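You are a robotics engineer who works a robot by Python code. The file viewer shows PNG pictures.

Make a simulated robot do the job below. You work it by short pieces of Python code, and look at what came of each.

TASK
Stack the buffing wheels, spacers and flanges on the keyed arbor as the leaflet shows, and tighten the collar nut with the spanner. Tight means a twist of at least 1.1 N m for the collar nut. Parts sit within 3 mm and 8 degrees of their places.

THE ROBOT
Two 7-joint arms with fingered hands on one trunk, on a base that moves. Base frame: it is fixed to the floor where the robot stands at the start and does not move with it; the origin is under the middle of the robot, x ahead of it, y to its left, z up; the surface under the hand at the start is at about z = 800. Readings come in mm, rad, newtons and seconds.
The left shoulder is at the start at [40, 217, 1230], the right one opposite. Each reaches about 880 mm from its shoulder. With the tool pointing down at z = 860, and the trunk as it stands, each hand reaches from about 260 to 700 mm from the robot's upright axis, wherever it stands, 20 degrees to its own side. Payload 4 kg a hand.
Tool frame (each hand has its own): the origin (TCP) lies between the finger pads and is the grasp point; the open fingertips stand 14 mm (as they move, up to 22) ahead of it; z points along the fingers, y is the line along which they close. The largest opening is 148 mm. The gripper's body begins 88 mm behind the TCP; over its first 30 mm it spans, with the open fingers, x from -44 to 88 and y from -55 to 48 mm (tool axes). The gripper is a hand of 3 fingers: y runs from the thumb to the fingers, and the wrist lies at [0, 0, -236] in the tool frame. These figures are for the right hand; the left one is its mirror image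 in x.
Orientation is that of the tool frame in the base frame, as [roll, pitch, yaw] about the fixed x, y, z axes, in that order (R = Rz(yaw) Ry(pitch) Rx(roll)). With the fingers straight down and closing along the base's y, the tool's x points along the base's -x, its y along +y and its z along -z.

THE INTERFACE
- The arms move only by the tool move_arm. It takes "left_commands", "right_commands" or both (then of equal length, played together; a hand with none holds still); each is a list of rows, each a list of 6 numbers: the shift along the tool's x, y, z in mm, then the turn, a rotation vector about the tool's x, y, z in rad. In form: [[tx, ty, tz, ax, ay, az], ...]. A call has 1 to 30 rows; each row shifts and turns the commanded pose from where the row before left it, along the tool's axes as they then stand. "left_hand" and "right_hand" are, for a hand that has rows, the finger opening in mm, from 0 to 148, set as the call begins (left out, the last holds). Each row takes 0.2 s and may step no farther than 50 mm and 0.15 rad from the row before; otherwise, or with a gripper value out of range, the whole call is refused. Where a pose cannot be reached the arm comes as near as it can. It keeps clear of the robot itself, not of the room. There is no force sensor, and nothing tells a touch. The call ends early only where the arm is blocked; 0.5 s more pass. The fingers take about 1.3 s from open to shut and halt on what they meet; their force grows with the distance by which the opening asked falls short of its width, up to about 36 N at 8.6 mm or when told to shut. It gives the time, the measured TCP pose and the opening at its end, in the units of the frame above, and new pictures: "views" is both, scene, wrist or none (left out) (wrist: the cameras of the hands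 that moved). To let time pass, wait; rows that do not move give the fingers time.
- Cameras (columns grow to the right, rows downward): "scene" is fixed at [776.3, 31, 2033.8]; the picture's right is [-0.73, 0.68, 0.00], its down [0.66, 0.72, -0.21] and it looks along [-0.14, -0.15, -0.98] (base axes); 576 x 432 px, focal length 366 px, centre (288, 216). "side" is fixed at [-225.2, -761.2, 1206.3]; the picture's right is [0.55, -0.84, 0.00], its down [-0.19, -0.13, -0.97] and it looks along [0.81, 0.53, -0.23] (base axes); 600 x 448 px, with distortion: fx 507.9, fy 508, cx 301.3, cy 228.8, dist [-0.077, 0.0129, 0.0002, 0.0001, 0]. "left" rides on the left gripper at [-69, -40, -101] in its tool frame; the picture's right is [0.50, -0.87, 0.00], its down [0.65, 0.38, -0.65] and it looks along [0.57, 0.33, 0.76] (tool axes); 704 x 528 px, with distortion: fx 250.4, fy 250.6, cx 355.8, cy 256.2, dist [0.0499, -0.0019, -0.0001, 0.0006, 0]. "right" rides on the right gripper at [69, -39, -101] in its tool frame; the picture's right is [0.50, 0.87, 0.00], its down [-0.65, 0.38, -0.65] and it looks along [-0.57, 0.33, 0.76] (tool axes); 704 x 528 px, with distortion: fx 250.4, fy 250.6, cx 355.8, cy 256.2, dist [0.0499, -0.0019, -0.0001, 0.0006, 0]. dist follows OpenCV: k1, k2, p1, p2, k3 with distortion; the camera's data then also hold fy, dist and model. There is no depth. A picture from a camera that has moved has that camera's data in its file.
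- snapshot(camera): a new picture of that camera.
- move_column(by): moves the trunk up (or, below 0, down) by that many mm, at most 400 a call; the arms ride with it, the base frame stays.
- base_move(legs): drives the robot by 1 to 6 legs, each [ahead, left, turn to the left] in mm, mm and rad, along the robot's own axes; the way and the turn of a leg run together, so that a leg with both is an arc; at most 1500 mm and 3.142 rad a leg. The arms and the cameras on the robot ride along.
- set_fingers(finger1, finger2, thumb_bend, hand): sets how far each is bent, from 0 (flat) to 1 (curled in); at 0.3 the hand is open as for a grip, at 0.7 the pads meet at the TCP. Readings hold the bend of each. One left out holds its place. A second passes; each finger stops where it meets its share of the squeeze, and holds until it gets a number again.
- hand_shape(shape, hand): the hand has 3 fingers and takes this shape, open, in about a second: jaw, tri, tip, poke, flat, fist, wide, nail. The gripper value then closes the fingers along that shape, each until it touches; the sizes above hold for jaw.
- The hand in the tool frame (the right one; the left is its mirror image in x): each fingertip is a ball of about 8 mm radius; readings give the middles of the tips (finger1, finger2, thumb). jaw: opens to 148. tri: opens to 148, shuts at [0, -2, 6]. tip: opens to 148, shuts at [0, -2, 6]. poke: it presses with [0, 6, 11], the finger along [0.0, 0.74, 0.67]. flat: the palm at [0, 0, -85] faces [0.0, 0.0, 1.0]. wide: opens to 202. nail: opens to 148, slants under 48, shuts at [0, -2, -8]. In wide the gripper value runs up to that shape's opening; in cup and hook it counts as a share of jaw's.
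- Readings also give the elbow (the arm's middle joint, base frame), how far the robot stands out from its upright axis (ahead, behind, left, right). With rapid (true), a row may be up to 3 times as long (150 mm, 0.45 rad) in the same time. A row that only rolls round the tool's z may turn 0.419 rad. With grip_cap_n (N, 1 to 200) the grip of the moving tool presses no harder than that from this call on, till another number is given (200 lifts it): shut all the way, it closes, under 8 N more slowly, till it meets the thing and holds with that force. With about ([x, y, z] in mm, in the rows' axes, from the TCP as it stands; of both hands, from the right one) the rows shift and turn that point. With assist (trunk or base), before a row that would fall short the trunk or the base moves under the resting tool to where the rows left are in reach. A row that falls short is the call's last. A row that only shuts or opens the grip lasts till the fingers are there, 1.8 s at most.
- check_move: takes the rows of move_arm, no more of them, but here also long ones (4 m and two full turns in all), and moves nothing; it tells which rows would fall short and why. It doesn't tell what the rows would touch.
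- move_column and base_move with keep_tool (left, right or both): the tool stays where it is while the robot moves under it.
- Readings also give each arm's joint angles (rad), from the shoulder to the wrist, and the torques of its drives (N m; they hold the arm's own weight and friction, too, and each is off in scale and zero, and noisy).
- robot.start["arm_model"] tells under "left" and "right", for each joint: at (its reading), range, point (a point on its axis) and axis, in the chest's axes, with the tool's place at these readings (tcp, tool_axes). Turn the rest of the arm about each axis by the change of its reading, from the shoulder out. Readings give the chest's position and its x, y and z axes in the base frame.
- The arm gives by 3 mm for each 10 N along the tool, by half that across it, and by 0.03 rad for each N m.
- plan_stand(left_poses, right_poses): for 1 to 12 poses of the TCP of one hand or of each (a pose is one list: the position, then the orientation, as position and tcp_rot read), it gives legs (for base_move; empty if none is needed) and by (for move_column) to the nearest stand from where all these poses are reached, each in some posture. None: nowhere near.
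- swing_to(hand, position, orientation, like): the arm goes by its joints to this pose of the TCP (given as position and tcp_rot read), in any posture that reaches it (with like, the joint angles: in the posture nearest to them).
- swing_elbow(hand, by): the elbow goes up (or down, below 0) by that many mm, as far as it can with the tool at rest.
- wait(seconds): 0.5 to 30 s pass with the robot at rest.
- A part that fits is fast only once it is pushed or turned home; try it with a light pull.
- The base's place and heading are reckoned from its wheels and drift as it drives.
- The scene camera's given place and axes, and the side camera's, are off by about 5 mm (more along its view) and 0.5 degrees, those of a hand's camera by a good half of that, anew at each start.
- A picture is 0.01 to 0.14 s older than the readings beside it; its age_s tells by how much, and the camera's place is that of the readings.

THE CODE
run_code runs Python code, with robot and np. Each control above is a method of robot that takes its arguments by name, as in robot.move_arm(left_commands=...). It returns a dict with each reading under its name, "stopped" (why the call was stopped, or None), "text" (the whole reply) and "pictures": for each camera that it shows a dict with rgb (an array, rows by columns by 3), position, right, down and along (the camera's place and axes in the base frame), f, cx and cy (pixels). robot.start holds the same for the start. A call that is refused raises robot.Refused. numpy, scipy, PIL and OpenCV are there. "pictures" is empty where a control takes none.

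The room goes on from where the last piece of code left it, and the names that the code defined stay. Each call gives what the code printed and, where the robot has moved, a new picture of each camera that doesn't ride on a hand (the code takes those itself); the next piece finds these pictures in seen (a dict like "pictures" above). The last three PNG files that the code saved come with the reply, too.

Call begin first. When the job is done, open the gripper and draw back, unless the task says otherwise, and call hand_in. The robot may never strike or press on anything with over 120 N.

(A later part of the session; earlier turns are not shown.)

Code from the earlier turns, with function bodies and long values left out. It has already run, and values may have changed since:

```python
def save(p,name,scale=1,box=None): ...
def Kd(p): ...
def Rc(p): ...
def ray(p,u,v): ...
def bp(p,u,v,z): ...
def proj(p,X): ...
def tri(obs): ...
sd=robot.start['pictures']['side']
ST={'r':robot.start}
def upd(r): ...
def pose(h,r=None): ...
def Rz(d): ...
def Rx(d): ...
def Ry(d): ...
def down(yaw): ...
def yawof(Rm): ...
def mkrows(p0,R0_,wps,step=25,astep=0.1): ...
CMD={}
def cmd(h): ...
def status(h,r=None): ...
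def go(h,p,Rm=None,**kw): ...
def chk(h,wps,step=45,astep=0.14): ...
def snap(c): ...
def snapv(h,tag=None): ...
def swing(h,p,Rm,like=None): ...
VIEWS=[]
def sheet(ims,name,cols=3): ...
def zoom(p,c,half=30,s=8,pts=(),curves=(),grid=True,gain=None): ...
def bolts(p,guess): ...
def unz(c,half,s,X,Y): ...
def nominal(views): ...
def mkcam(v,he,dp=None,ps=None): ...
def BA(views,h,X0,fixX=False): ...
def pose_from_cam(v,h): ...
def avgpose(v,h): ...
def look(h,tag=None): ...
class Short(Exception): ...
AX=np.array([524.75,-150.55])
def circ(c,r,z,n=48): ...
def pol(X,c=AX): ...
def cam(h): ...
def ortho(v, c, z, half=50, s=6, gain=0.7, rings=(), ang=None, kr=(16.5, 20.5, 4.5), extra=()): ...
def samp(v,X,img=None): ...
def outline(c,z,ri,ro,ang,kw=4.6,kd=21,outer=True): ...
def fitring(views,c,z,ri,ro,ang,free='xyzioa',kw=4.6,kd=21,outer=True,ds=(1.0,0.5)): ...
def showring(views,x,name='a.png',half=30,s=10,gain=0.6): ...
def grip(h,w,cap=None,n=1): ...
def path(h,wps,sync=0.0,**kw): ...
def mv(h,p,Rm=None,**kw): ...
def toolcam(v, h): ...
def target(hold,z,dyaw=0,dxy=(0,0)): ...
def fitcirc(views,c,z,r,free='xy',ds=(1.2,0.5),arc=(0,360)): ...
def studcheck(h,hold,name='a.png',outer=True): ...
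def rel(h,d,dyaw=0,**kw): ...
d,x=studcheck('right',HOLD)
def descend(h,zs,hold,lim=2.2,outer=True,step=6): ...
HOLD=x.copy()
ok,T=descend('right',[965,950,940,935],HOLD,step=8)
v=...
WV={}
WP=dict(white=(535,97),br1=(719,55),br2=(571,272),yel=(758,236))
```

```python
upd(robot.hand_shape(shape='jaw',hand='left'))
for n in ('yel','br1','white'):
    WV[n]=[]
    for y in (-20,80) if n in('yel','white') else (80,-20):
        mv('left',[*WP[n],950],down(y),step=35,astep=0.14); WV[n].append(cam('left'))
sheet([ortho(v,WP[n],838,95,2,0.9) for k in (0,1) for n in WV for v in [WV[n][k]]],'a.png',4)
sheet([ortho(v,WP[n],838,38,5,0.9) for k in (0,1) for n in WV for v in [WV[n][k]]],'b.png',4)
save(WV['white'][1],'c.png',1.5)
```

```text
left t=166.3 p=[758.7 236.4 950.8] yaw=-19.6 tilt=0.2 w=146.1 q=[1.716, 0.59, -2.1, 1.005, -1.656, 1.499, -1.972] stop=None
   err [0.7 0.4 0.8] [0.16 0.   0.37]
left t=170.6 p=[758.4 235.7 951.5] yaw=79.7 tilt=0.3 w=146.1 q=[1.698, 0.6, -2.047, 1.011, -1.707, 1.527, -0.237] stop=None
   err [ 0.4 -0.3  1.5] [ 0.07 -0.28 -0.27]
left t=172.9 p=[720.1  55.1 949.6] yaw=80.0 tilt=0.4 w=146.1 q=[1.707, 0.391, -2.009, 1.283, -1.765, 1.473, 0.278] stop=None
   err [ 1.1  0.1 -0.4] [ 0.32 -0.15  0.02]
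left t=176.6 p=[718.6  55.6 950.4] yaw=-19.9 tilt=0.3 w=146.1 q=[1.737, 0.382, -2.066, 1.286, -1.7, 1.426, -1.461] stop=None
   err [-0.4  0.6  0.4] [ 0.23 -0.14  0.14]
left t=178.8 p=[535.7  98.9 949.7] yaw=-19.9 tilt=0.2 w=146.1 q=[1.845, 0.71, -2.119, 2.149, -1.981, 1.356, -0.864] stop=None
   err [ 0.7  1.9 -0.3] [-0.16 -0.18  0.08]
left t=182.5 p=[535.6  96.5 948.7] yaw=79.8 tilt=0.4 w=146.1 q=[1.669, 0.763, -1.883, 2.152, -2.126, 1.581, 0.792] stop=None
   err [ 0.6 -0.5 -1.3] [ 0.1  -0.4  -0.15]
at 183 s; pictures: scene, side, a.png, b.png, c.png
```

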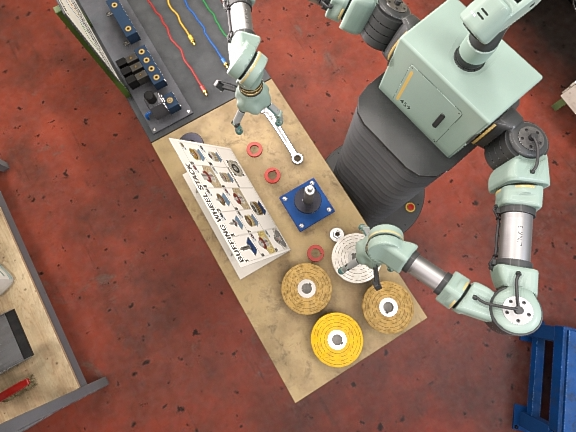

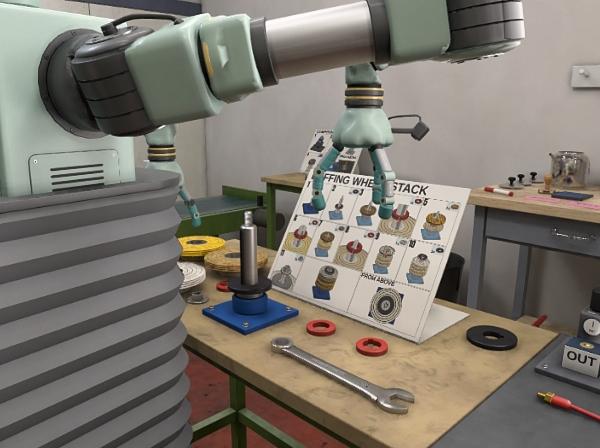

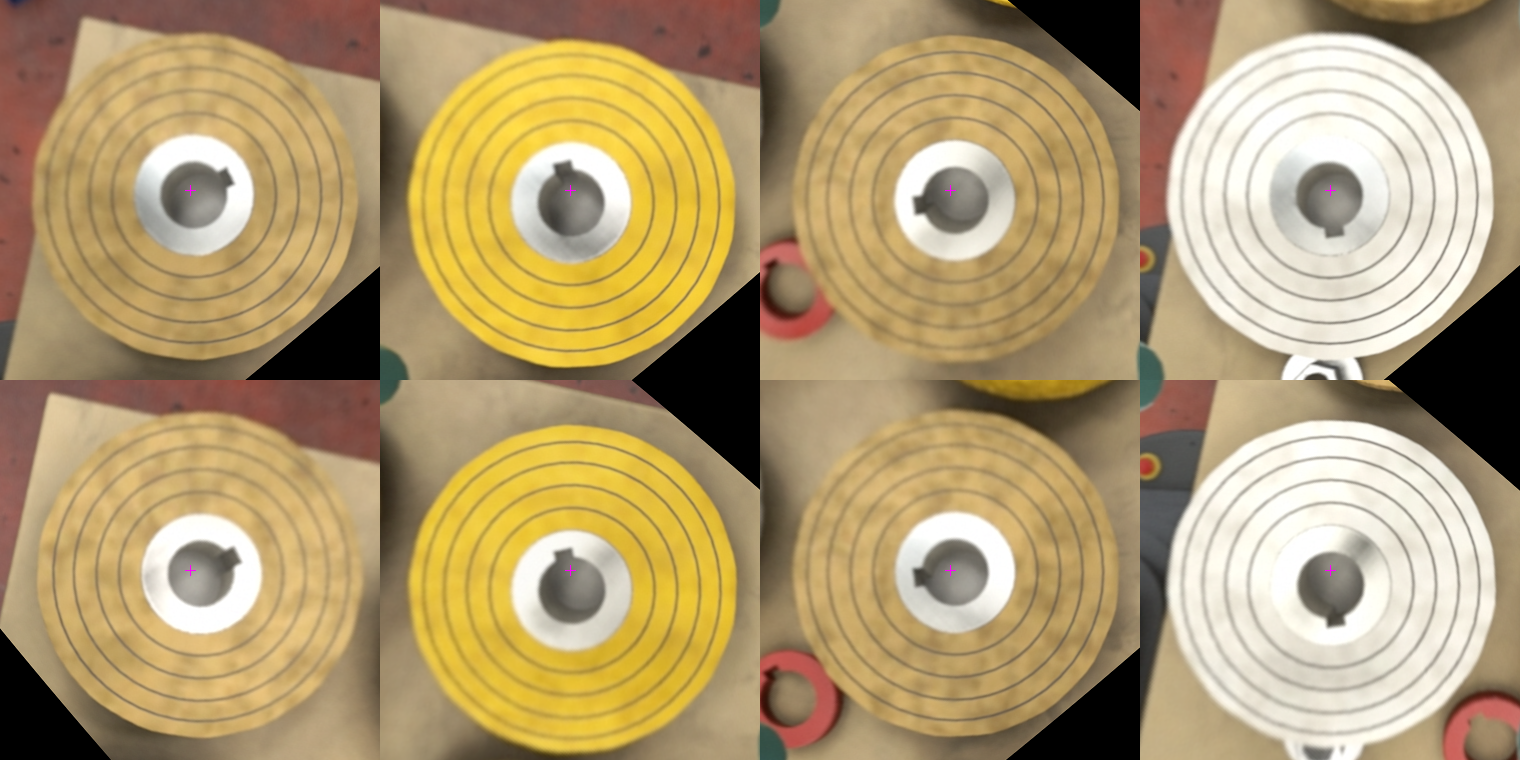

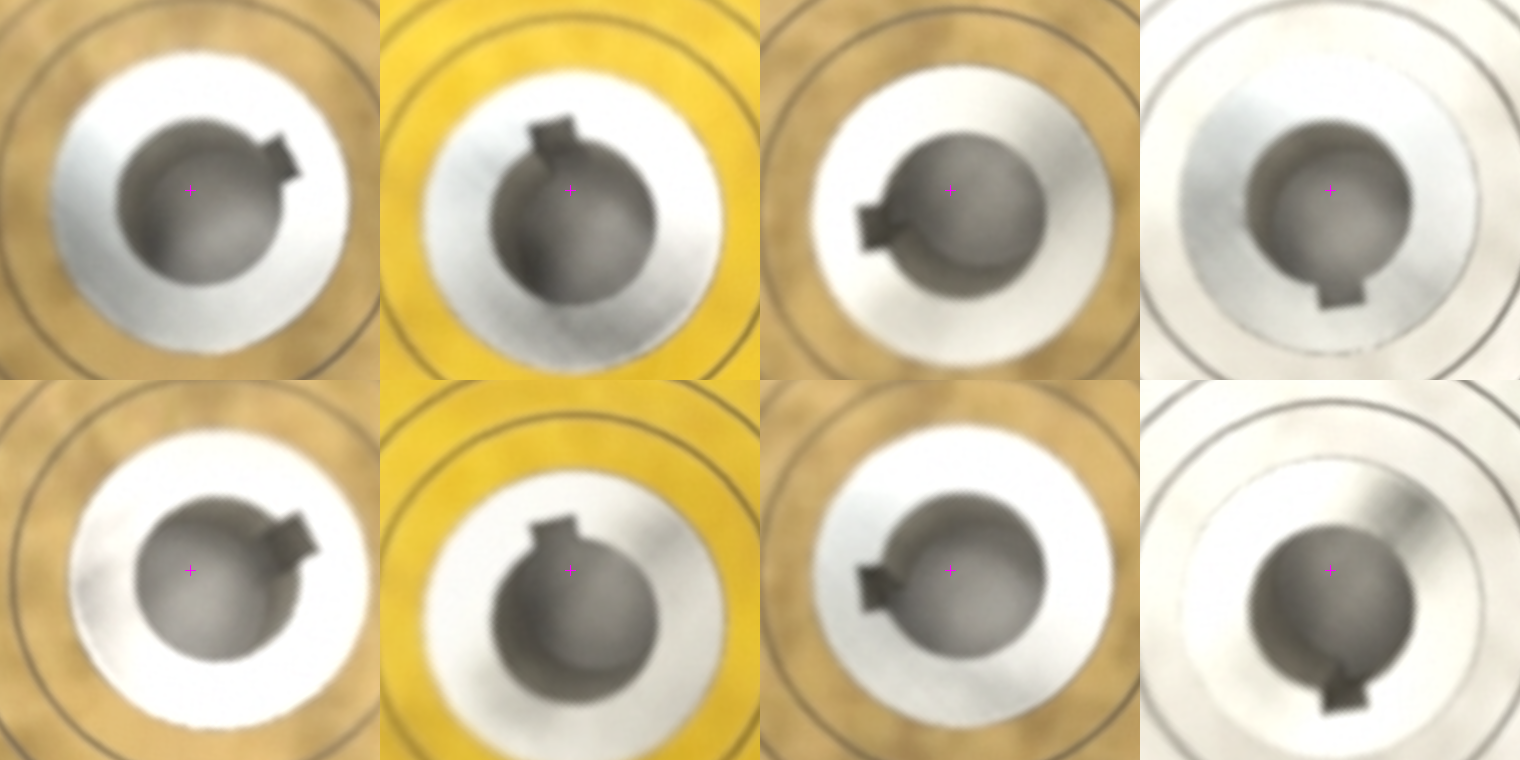

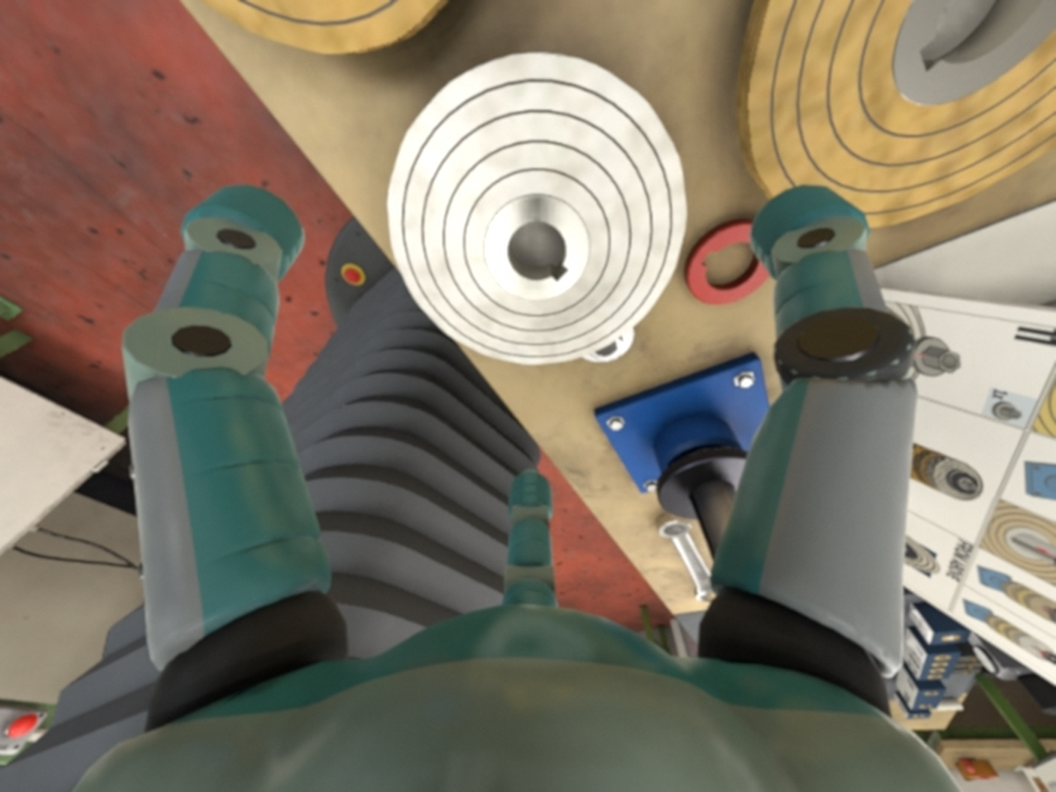

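```python
W={}
for n,c,a in [('br2',(574.5,270.5),27),('yel',(758.7,228),102),('br1',(721.7,52.3),188),('white',(535,92),-83)]:
    W[n]=fitring(WV[n],c,844,16.45,29.5,a,free='xyzioa',kd=20.3); print(n,W[n])
sheet([ortho(v,W[n][:2],W[n][2],38,5,0.9,rings=W[n][3:5],ang=W[n][5],kr=(16.45,20.3,4.6)) for k in (0,1) for n in WV for v in [WV[n][k]]],'b.png',4)
print([fitcirc(WV[n],W[n][:2],W[n][2]-2,80,free='zr') for n in W])
save(sd,'a.png',6,(90,225,300,325))
```

```text
br2 [574.36 268.14 844.27  15.98  29.07  27.89   4.6   20.3 ]
yel [760.36 227.72 844.58  16.04  29.36 102.37   4.6   20.3 ]
br1 [723.21  51.85 844.8   16.03  29.02 187.52   4.6   20.3 ]
white [536.96  92.09 845.72  15.92  29.44 -82.46   4.6   20.3 ]
[array([574.36, 268.14, 842.42,  79.68]), array([760.36, 227.72, 842.65,  79.93]), array([723.21,  51.85, 842.76,  79.69]), array([536.96,  92.09, 844.21,  79.42])]
at 183 s; pictures: b.png, a.png
```

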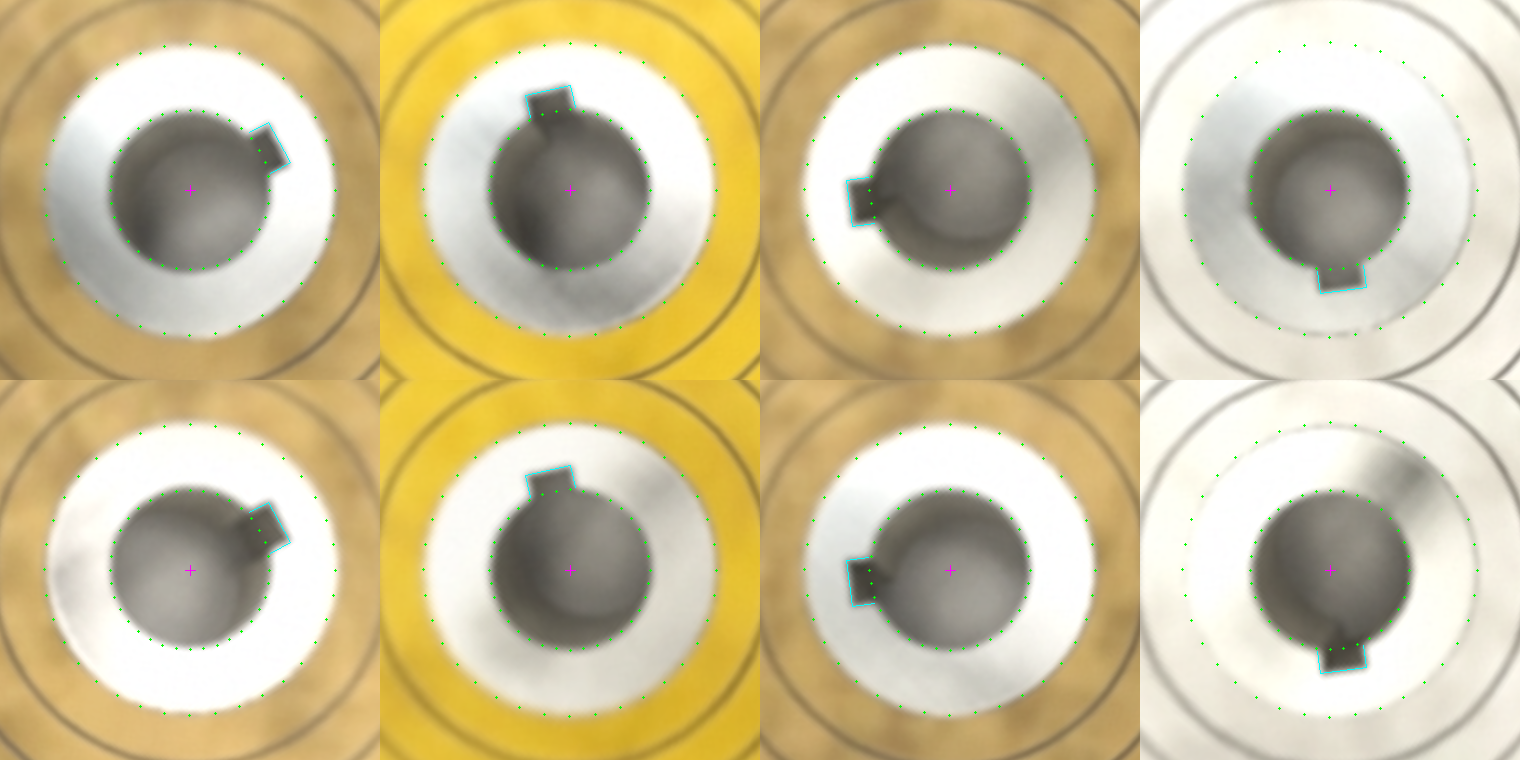

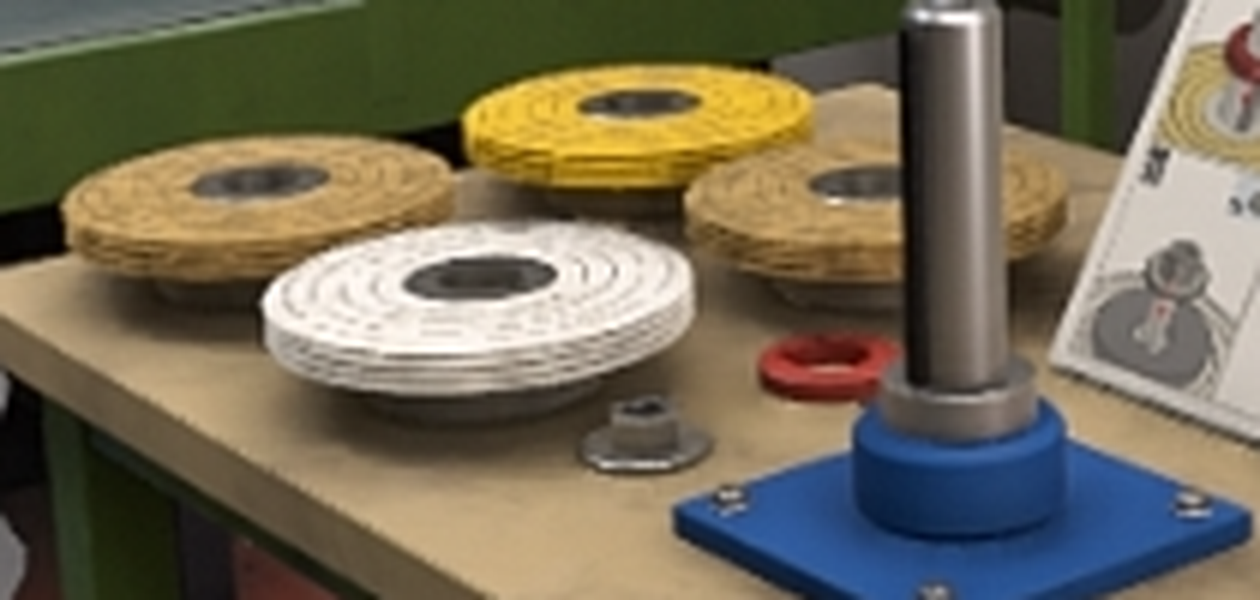

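```python
mv('left',[*W['br1'][:2],950],down(-27),step=35,astep=0.14)
upd(robot.hand_shape(shape='wide',hand='left'))
for w in (160,170,184): grip('left',w)
mv('left',[*W['br1'][:2],880],down(-27),step=15)
v=cam('left'); x=fitring([v],W['br1'][:2],844.6,16.1,29.2,W['br1'][5],free='xya',kd=20.3); print(x)
save(v,'a.png',1.5)
```

```text
left t=186.9 p=[723.1  52.6 949.4] yaw=-27.0 tilt=0.3 w=146.1 q=[1.705, 0.377, -2.012, 1.251, -1.742, 1.471, -1.613] stop=None
   err [-0.11  0.75 -0.6 ] [-0.21  0.17  0.04]
grip 160 -> 143.2 [[-72.5, 41.4, 4.2], [72.3, 40.7, 4.2], [-0.1, -85.8, 3.9]] [0.3, 0.3, 0.31] None
grip 170 -> 167.1 [[-80.6, 45.7, 0.4], [80.5, 46.5, -0.7], [0.6, -92.4, -1.1]] [0.21, 0.21, 0.17] None
grip 184 -> 184.8 [[-87.4, 50.2, -5.8], [86.6, 50.0, -5.2], [0.2, -99.8, -6.7]] [0.15, 0.15, 0.09] None
left t=192.7 p=[721.7  52.8 879.1] yaw=-27.0 tilt=0.3 w=184.8 q=[1.573, 0.354, -2.019, 1.185, -1.777, 1.365, -1.585] stop=None
   err [-1.51  0.95 -0.9 ] [-0.21  0.17  0.04]
[722.34  51.38 844.6   16.1   29.2  187.43   4.6   20.3 ]
at 193 s; pictures: scene, side, a.png
```

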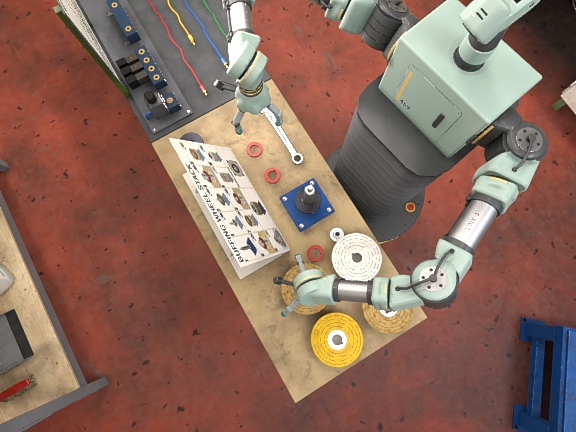

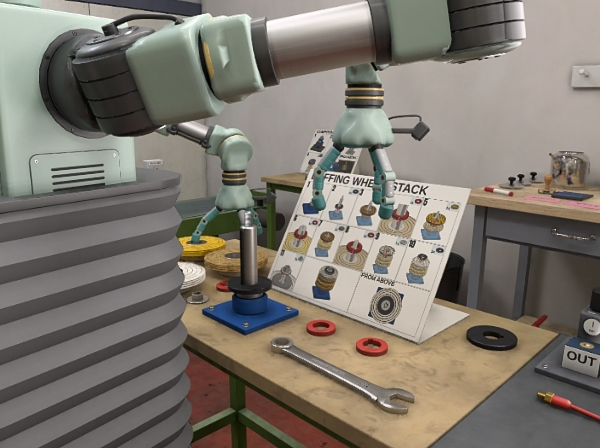

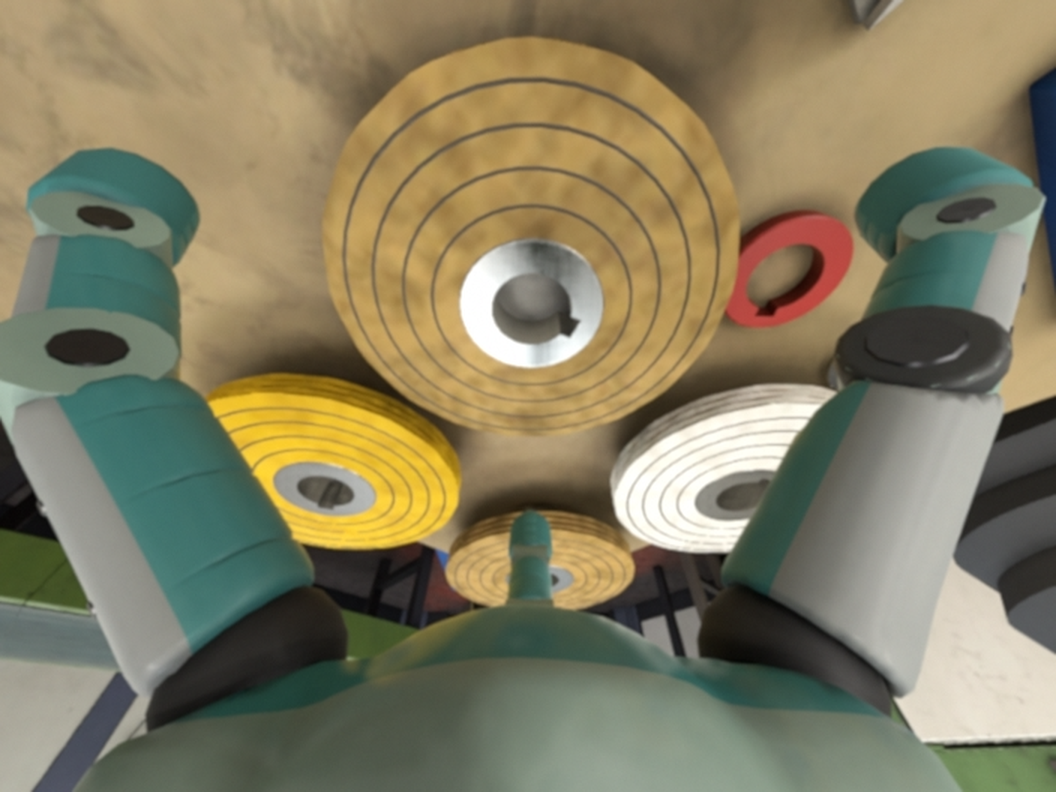

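```python
go('left',[722.6,51.5,836.5],down(-27),step=10)
grip('left',0,cap=25); upd(robot.wait(seconds=0.5))
rel('left',[0,0,35],step=6)
v=look('left'); T=toolcam(v,'left')
x=fitring([T],(0,0),8,16.1,29.2,187.4+27,free='xyza',kd=20.3); print(x,ST['r']['left_grip_width'],ST['r']['left_fingertips'])
print(fitcirc([T],x[:2],x[2]-2,79.7,free='xyz'))
showring([T],x,half=100,s=4.5,gain=0.9)
```

```text
left t=194.6 p=[722.6  52.3 835.8] yaw=-27.0 tilt=0.3 w=184.8 q=[1.487, 0.325, -2.019, 1.107, -1.785, 1.306, -1.592] stop=None
   err [-0.   0.8 -0.7] [-0.21  0.17  0.04]
grip 0 -> 148.5 [[-73.8, 42.1, 4.2], [74.6, 42.1, 3.7], [0.1, -86.1, 2.6]] [0.29, 0.28, 0.21] None
left t=198.8 p=[723.   52.4 869.9] yaw=-27.0 tilt=0.2 w=143.4 q=[1.557, 0.344, -2.023, 1.169, -1.782, 1.354, -1.581] stop=None
   err [ 0.4  0.9 -1.6] [ 0.21 -0.04 -0.02]
[ -0.9   -0.22   7.68  16.1   29.2  215.76   4.6   20.3 ] 143.4 [[-73.8, 42.1, 4.2], [73.7, 41.9, 3.4], [0.1, -86.1, 2.6]]
[-0.13 -0.33  5.57 79.7 ]
at 199 s; pictures: scene, side, a.png
```

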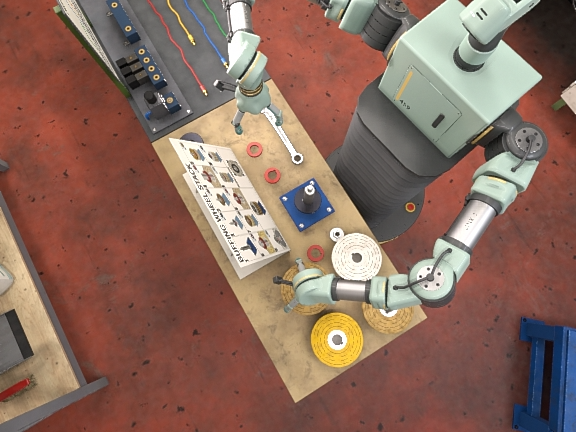

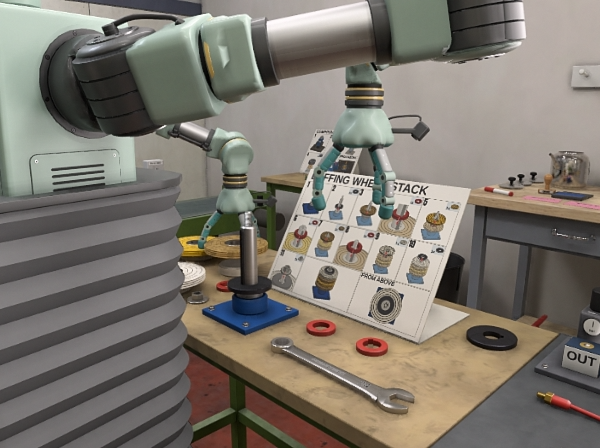

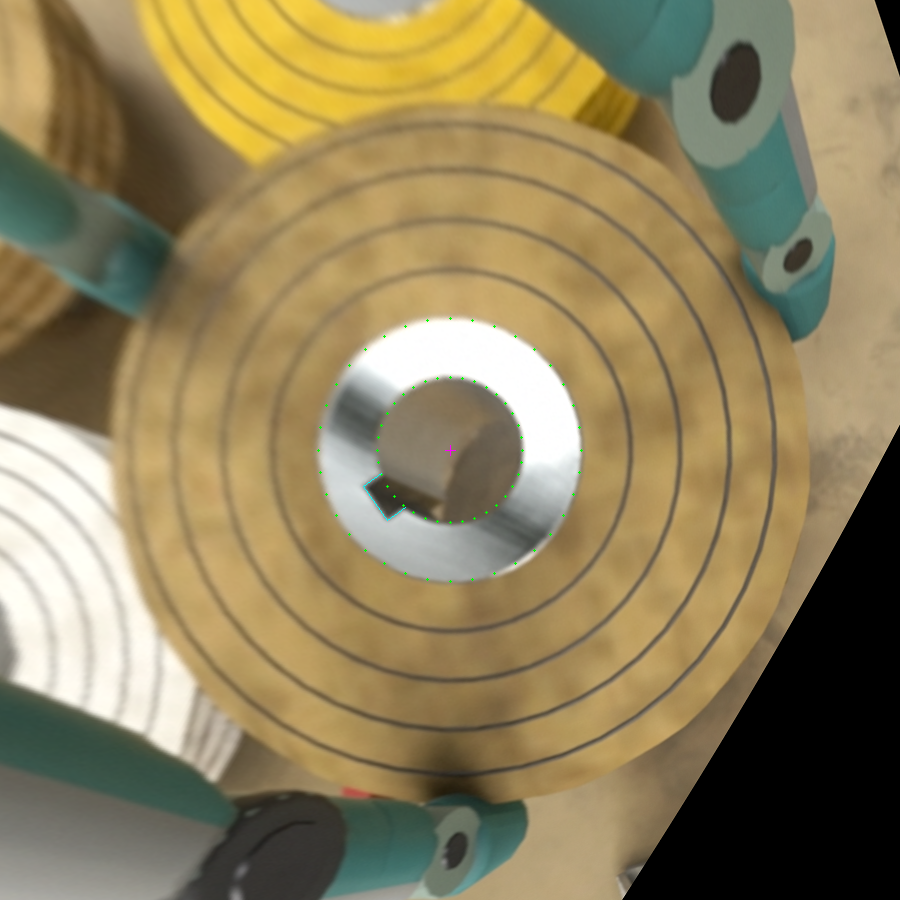

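```python
HOLD=x.copy()
mv('right',[500,-450,1000],down(90),step=35,quiet=True)
mv('left',[700,52,1060],down(-35),step=20,quiet=True)
mv('left',*target(HOLD,1060),step=20)
mv('left',*target(HOLD,1035),step=10)
go('left',*target(HOLD,1013.8-HOLD[2]),step=6)
d,x=studcheck('left',HOLD)
```

```text
left t=206.9 p=[ 525.  -151.1 1059. ] yaw=-48.0 tilt=0.2 w=142.3 q=[1.944, 0.075, -1.799, 1.758, -1.702, 1.573, -1.227] stop=None
   err [-0.51 -0.03 -1.  ] [ 0.06 -0.15 -0.03]
left t=208.0 p=[ 526.5 -148.9 1034.4] yaw=-48.0 tilt=0.0 w=142.3 q=[1.899, 0.072, -1.826, 1.77, -1.738, 1.534, -1.19] stop=None
   err [ 0.99  2.17 -0.6 ] [ 0.02 -0.03 -0.08]
left t=209.5 p=[ 526.5 -151.5 1004.5] yaw=-48.0 tilt=0.1 w=142.2 q=[1.848, 0.059, -1.859, 1.775, -1.782, 1.494, -1.152] stop=None
   err [ 0.99 -0.43 -1.62] [ 0.1  -0.11 -0.08]
pose [ 526.24 -152.17 1004.47] -48.1 hold [ -0.49  -0.38   7.68 215.13] stud [-2.37  0.58  9.33] move by [-0.55  2.04] keyway 167.1
at 210 s; pictures: scene, side, a.png
```

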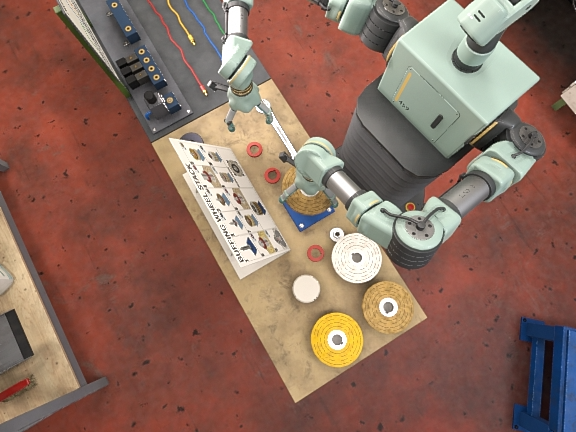

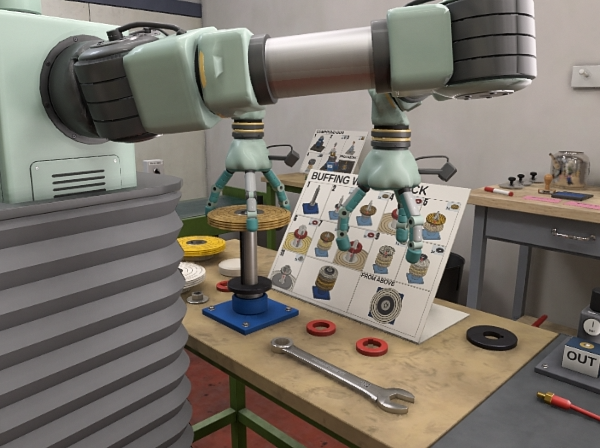

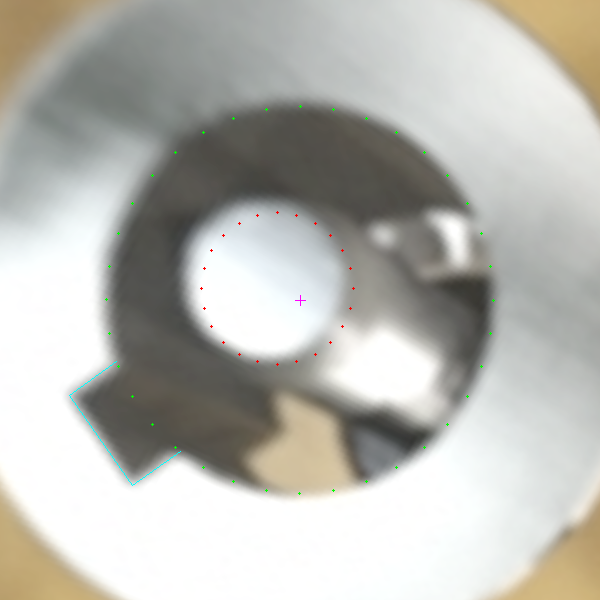

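```python
rel('left',[-0.6,1.9,1.3],0.4)
d,x=studcheck('left',HOLD)
```

```text
left t=210.7 p=[ 525.6 -152.  1004.8] yaw=-47.5 tilt=0.1 w=142.2 q=[1.85, 0.063, -1.857, 1.777, -1.778, 1.496, -1.147] stop=None
   err [ 0.69 -2.83 -2.62] [0.02 0.06 0.03]
pose [ 525.46 -151.52 1005.12] -47.5 hold [ -0.53  -0.39   7.68 215.07] stud [-0.17 -0.36  8.68] move by [ 0.27 -0.25] keyway 167.5
at 211 s; pictures: scene, side, a.png
```

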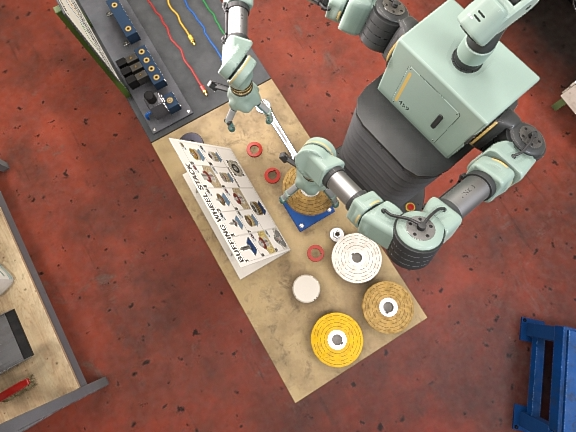

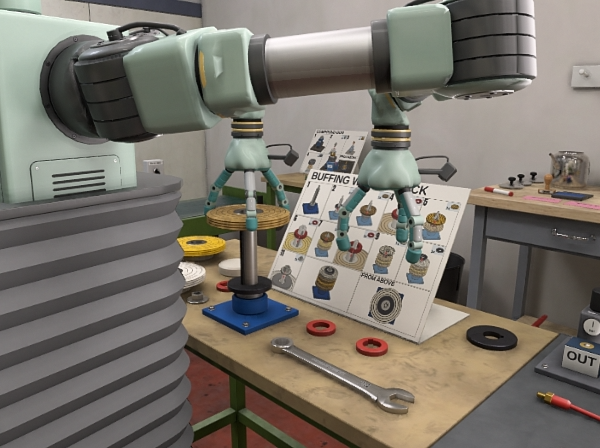

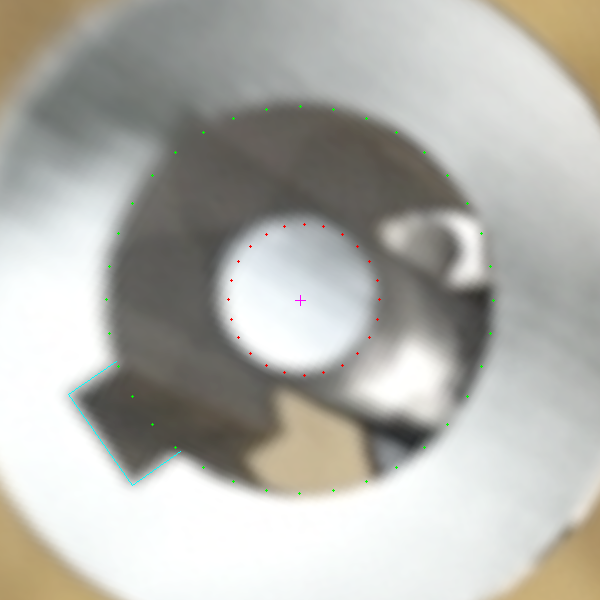

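```python
HOLD=x.copy()
ok,T=descend('left',[1003,1000,997,994,991,988,984,979,972],HOLD,lim=0.8)
showring([T],HOLD,half=90,s=4.5,gain=0.9)
```

```text
1003 err [ 1.09 -1.91 -1.28] shift [0.19 0.46] -0.0 tq [18.92, 1.34, 6.35, -2.34] 142.1
1000 err [ 0.14 -2.63 -1.08] shift [0.2  0.45] -0.1 tq [18.5, 0.9, 6.19, -2.05] 142.1
997 err [-0.17 -1.   -1.38] shift [0.25 0.38] -0.3 tq [18.8, 1.87, 6.41, -1.97] 142.0
994 err [ 0.05 -1.68 -0.78] shift [0.14 0.47] -0.1 tq [18.77, 1.18, 6.47, -1.95] 142.0
991 err [ 0.04 -2.17 -0.73] shift [0.29 0.38] -0.6 tq [18.52, 1.16, 7.61, -2.27] 142.0
988 err [-0.16 -1.14 -1.14] shift [0.23 0.42] -0.2 tq [18.72, 1.38, 6.04, -2.24] 142.0
984 err [-0.37 -1.57 -1.77] shift [0.32 0.36] -0.6 tq [18.66, 0.38, 6.74, -2.21] 142.0
979 err [-0.14 -1.49 -0.85] shift [0.03 0.64] 0.0 tq [18.53, 1.33, 6.89, -1.55] 142.0
972 err [ 0.44 -1.73  0.58] shift [0.25 0.34] -1.0 tq [18.77, 1.79, 6.15, -2.63] 141.9
at 217 s; pictures: scene, side, a.png
```

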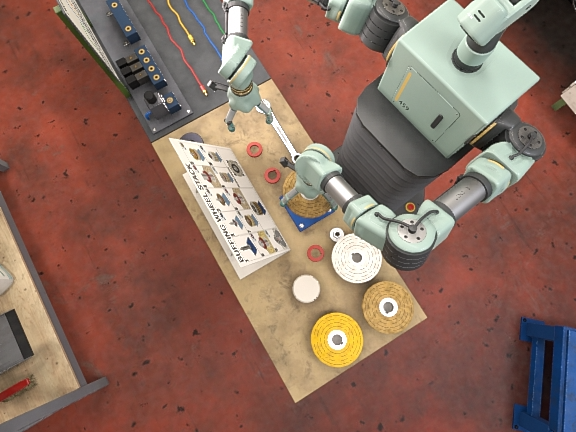

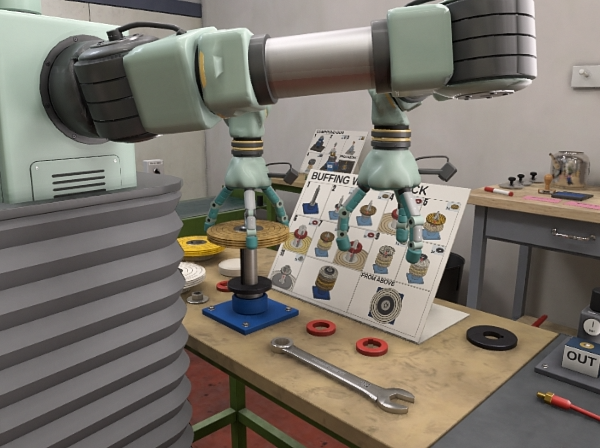

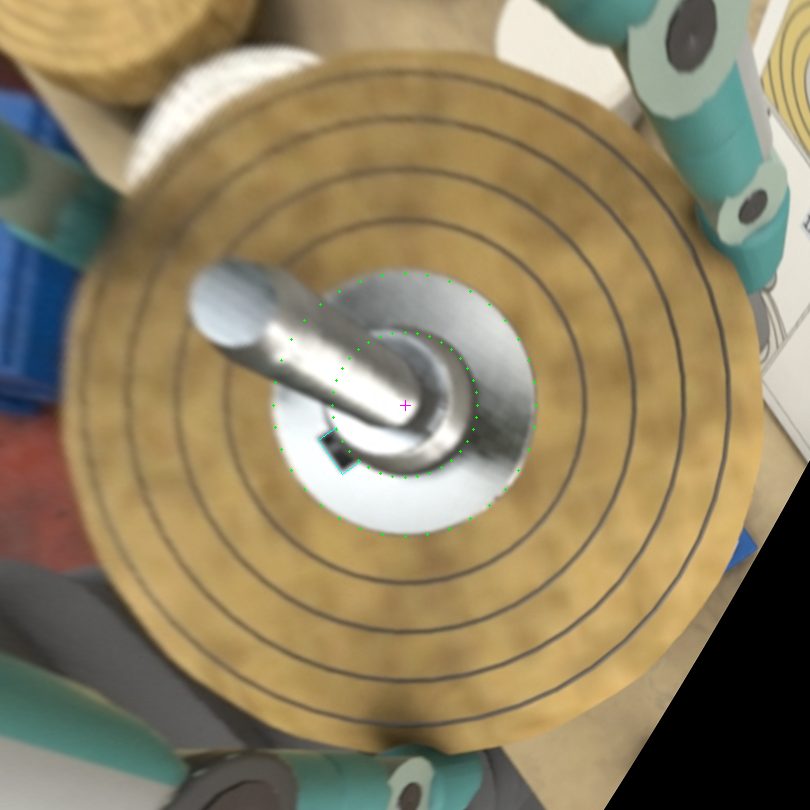

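```python
ok,T=descend('left',[962,950,942,936],HOLD,lim=1.8,step=8)
if ok:
    grip('left',182); upd(robot.wait(seconds=0.7))
    v=cam('left'); save(v,'a.png',1.5)
    print(fitcirc([v],AX,888,79.7,free='xyz'))
```

```text
962 err [ 0.04 -2.43 -1.59] shift [0.16 0.32] 0.4 tq [18.52, 0.67, 6.31, -1.5] 141.9
950 err [ 0.13 -2.7  -2.49] shift [0.42 0.32] -1.2 tq [18.76, 1.04, 6.54, -1.83] 141.9
942 err [ 0.87 -2.5  -1.11] shift [-0.02  0.81] 2.9 tq [19.24, 1.04, 6.32, -1.97] 141.8
936 err [ 0.67 -1.98 -1.18] shift [0.33 0.94] 3.6 tq [18.84, 2.29, 5.78, -2.39] 141.3
grip 182 -> 182.1 [[-86.1, 49.3, -4.8], [85.6, 48.7, -5.1], [-0.1, -98.8, -4.7]] [0.15, 0.16, 0.11] None
[ 524.99 -151.72  887.73   79.7 ]
at 223 s; pictures: scene, side, a.png
```

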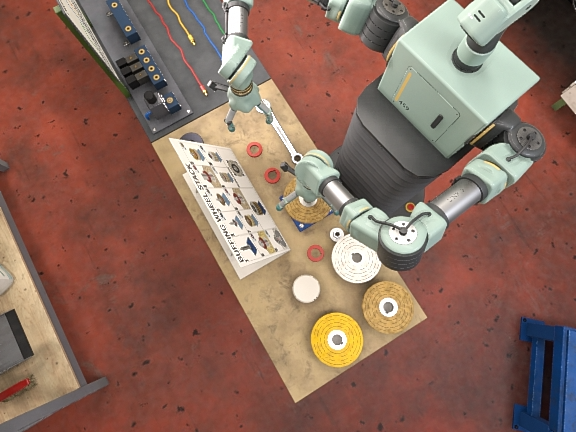

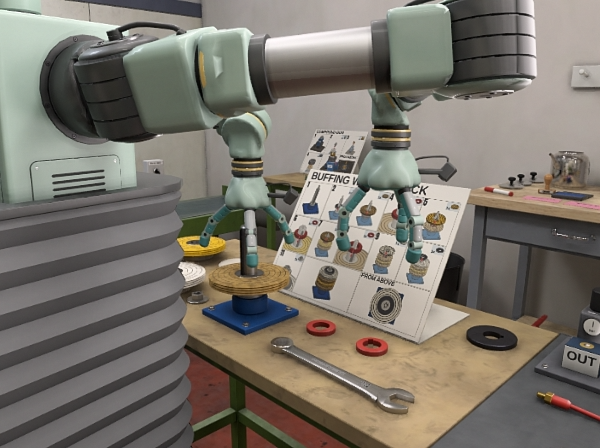

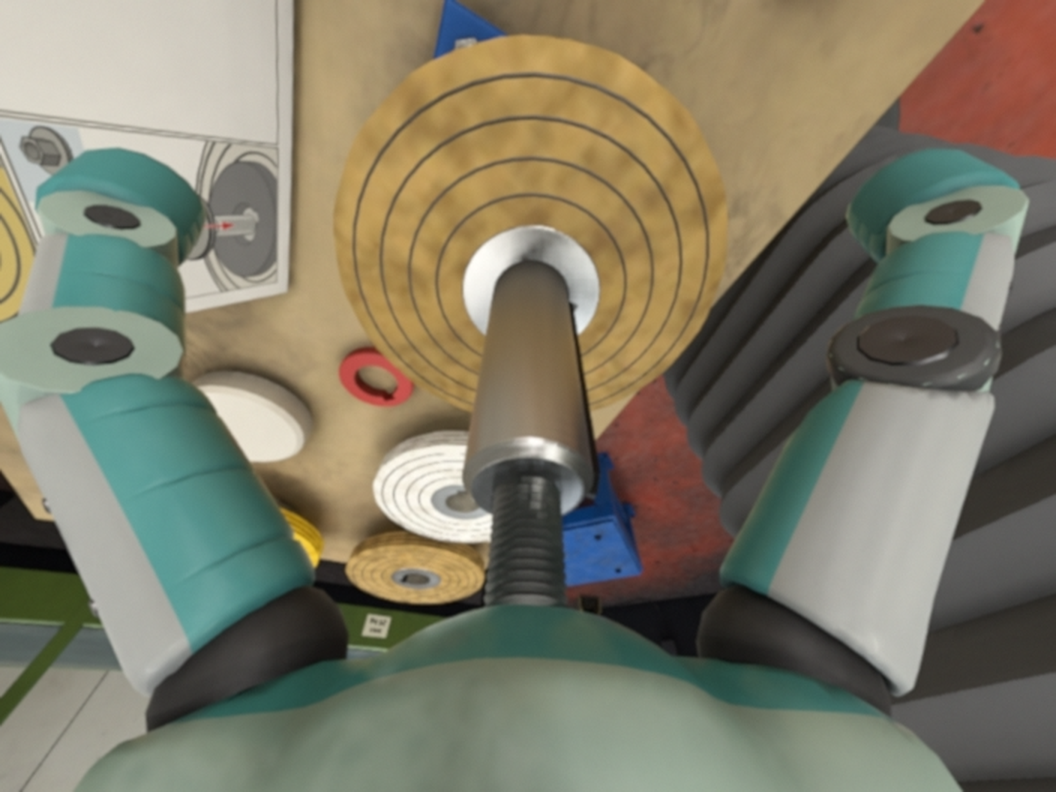

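```python
rel('left',[0,0,125],step=20,quiet=True)
mv('left',[600,170,1040],down(0),step=35,quiet=True)
grip('right',80)
SV=[]
for p,y in [([520,-424,900],125),([520,-424,900],20),([535,-325,930],5),([535,-325,930],100)]:
    mv('right',p,down(y),step=35,astep=0.14); SV.append(cam('right'))
sheet([ortho(v,c,810,38,5,0.8) for c in [(520,-424),(540,-308)] for v in SV],'a.png',4)
```

```text
grip 80 -> 80.0 [[41.2, 22.9, 5.9], [-40.8, 22.9, 5.6], [-0.6, -49.3, 5.8]] [0.49, 0.49, 0.48] None
right t=230.6 p=[ 521.1 -423.8  900. ] yaw=125.3 tilt=0.1 w=80.2 q=[1.658, 1.077, -2.009, 2.011, -2.115, 1.452, -0.133] stop=None
   err [ 1.1  0.2 -0. ] [-0.07 -0.01  0.28]
right t=234.5 p=[ 520.5 -423.8  899.7] yaw=19.9 tilt=0.2 w=80.2 q=[1.492, 1.103, -1.775, 2.007, -2.199, 1.595, 1.628] stop=None
   err [ 0.5  0.2 -0.3] [ 0.03  0.19 -0.14]
right t=236.9 p=[ 536.  -325.   931.1] yaw=4.9 tilt=0.1 w=80.2 q=[1.524, 0.876, -1.695, 2.061, -2.21, 1.733, 2.098] stop=None
   err [ 1.  -0.   1.1] [ 0.09  0.01 -0.1 ]
right t=240.2 p=[ 535.6 -324.3  929.9] yaw=100.0 tilt=0.1 w=80.2 q=[1.709, 0.848, -1.941, 2.061, -2.068, 1.538, 0.527] stop=None
   err [ 0.6  0.7 -0.1] [-0.02  0.09 -0.04]
at 241 s; pictures: scene, side, a.png
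```

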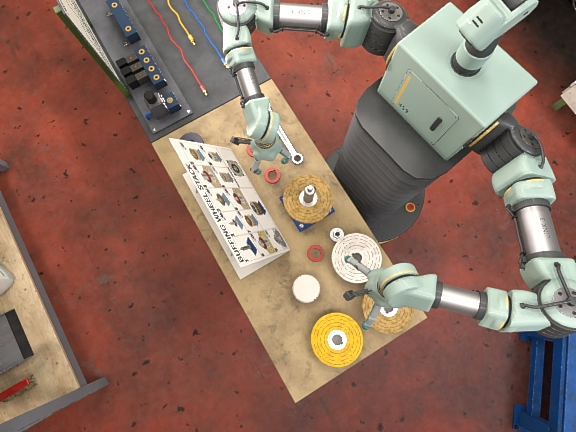

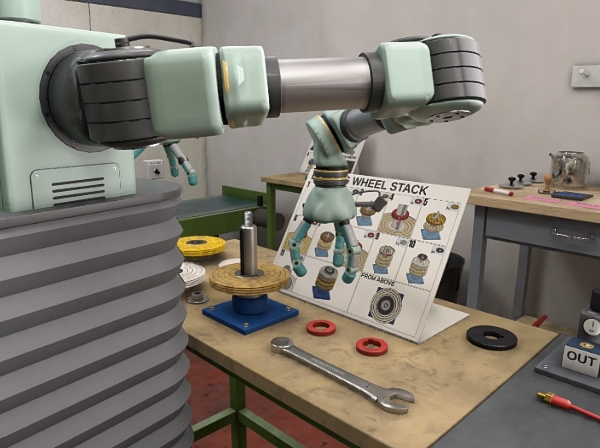

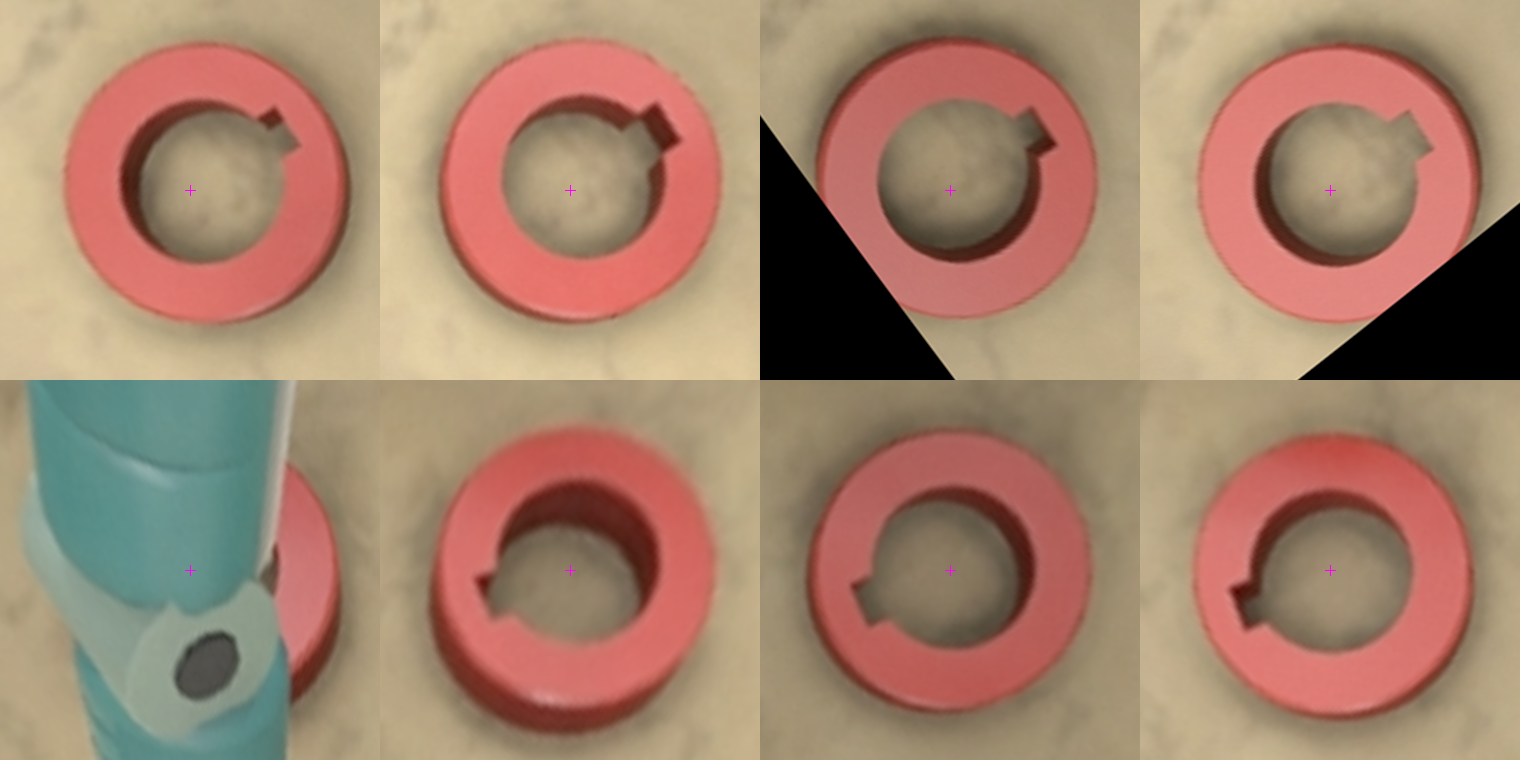

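```python
S1=fitring(SV[:2],(522.4,-422),810.3,16.45,27.7,33,free='xyzioa',kd=20.3); print(S1)
S2=fitring(SV[2:],(540.6,-307.8),810.3,16.45,27.7,201,free='xyzioa',kd=20.3); print(S2)
def pickflat(h,X,psi,w,cap=20,zt=814.4):
    grip(h,w)
    mv(h,[*X[:2],900],down(psi),step=25,astep=0.14,quiet=True)
    mv(h,[*X[:2],835],down(psi),step=15,quiet=True)
    v=look(h); T=toolcam(v,h); P,Rm=v['pose']
    c0=Rz(-psi)[:2,:2]@(X[:2]-P[:2])
    x=fitring([T],c0,X[2]-P[2],X[3],X[4],X[5]-psi,free='xya',kd=20.3)
    d=Rz(psi)[:2,:2]@x[:2]; print('offset',d,'key',x[5]+psi,P)
    assert np.linalg.norm(d)<4
    p,Rm=cmd(h)
    go(h,[p[0]+d[0],p[1]+d[1],zt-1.5],Rm,step=5)
    rel(h,[0,0,1.5],quiet=True)
    grip(h,0,cap=cap); upd(robot.wait(seconds=0.5))
    rel(h,[0,0,30],step=6,quiet=True)
    v=look(h); T=toolcam(v,h)
    x=fitring([T],(0,0),-4.5,X[3],X[4],x[5],free='xyza',kd=20.3); print('hold',x,ST['r'][h+'_grip_width'])
    showring([T],x,half=X[4]+12,s=int(350/(X[4]+12)))
    return x
HOLD=pickflat('right',S2,125,72)
```

```text
[ 522.6  -422.08  810.46   16.41   27.95   33.12    4.6    20.3 ]
[ 540.46 -308.22  810.31   16.33   27.75  201.61    4.6    20.3 ]
grip 72 -> 69.7 [[36.2, 21.2, 5.1], [-36.6, 20.5, 6.3], [-0.8, -43.5, 4.4]] [0.52, 0.52, 0.5] None
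offset [0.5  0.79] key 201.4754538422573 [ 540.46 -308.86  835.2 ]
right t=246.5 p=[ 541.3 -308.8  814.7] yaw=125.1 tilt=0.1 w=72.1 q=[1.464, 0.73, -2.025, 1.906, -2.21, 1.306, 0.234] stop=None
   err [ 0.2  -0.98  1.8 ] [-0.07  0.04  0.03]
grip 0 -> 49.6 [[30.1, 16.6, 4.8], [-30.9, 17.2, 4.7], [-0.6, -27.6, 5.0]] [0.56, 0.56, 0.58] None
hold [-0.06  4.39 -3.18 16.33 27.75 76.52  4.6  20.3 ] 49.6
at 251 s; pictures: scene, side, a.png
```

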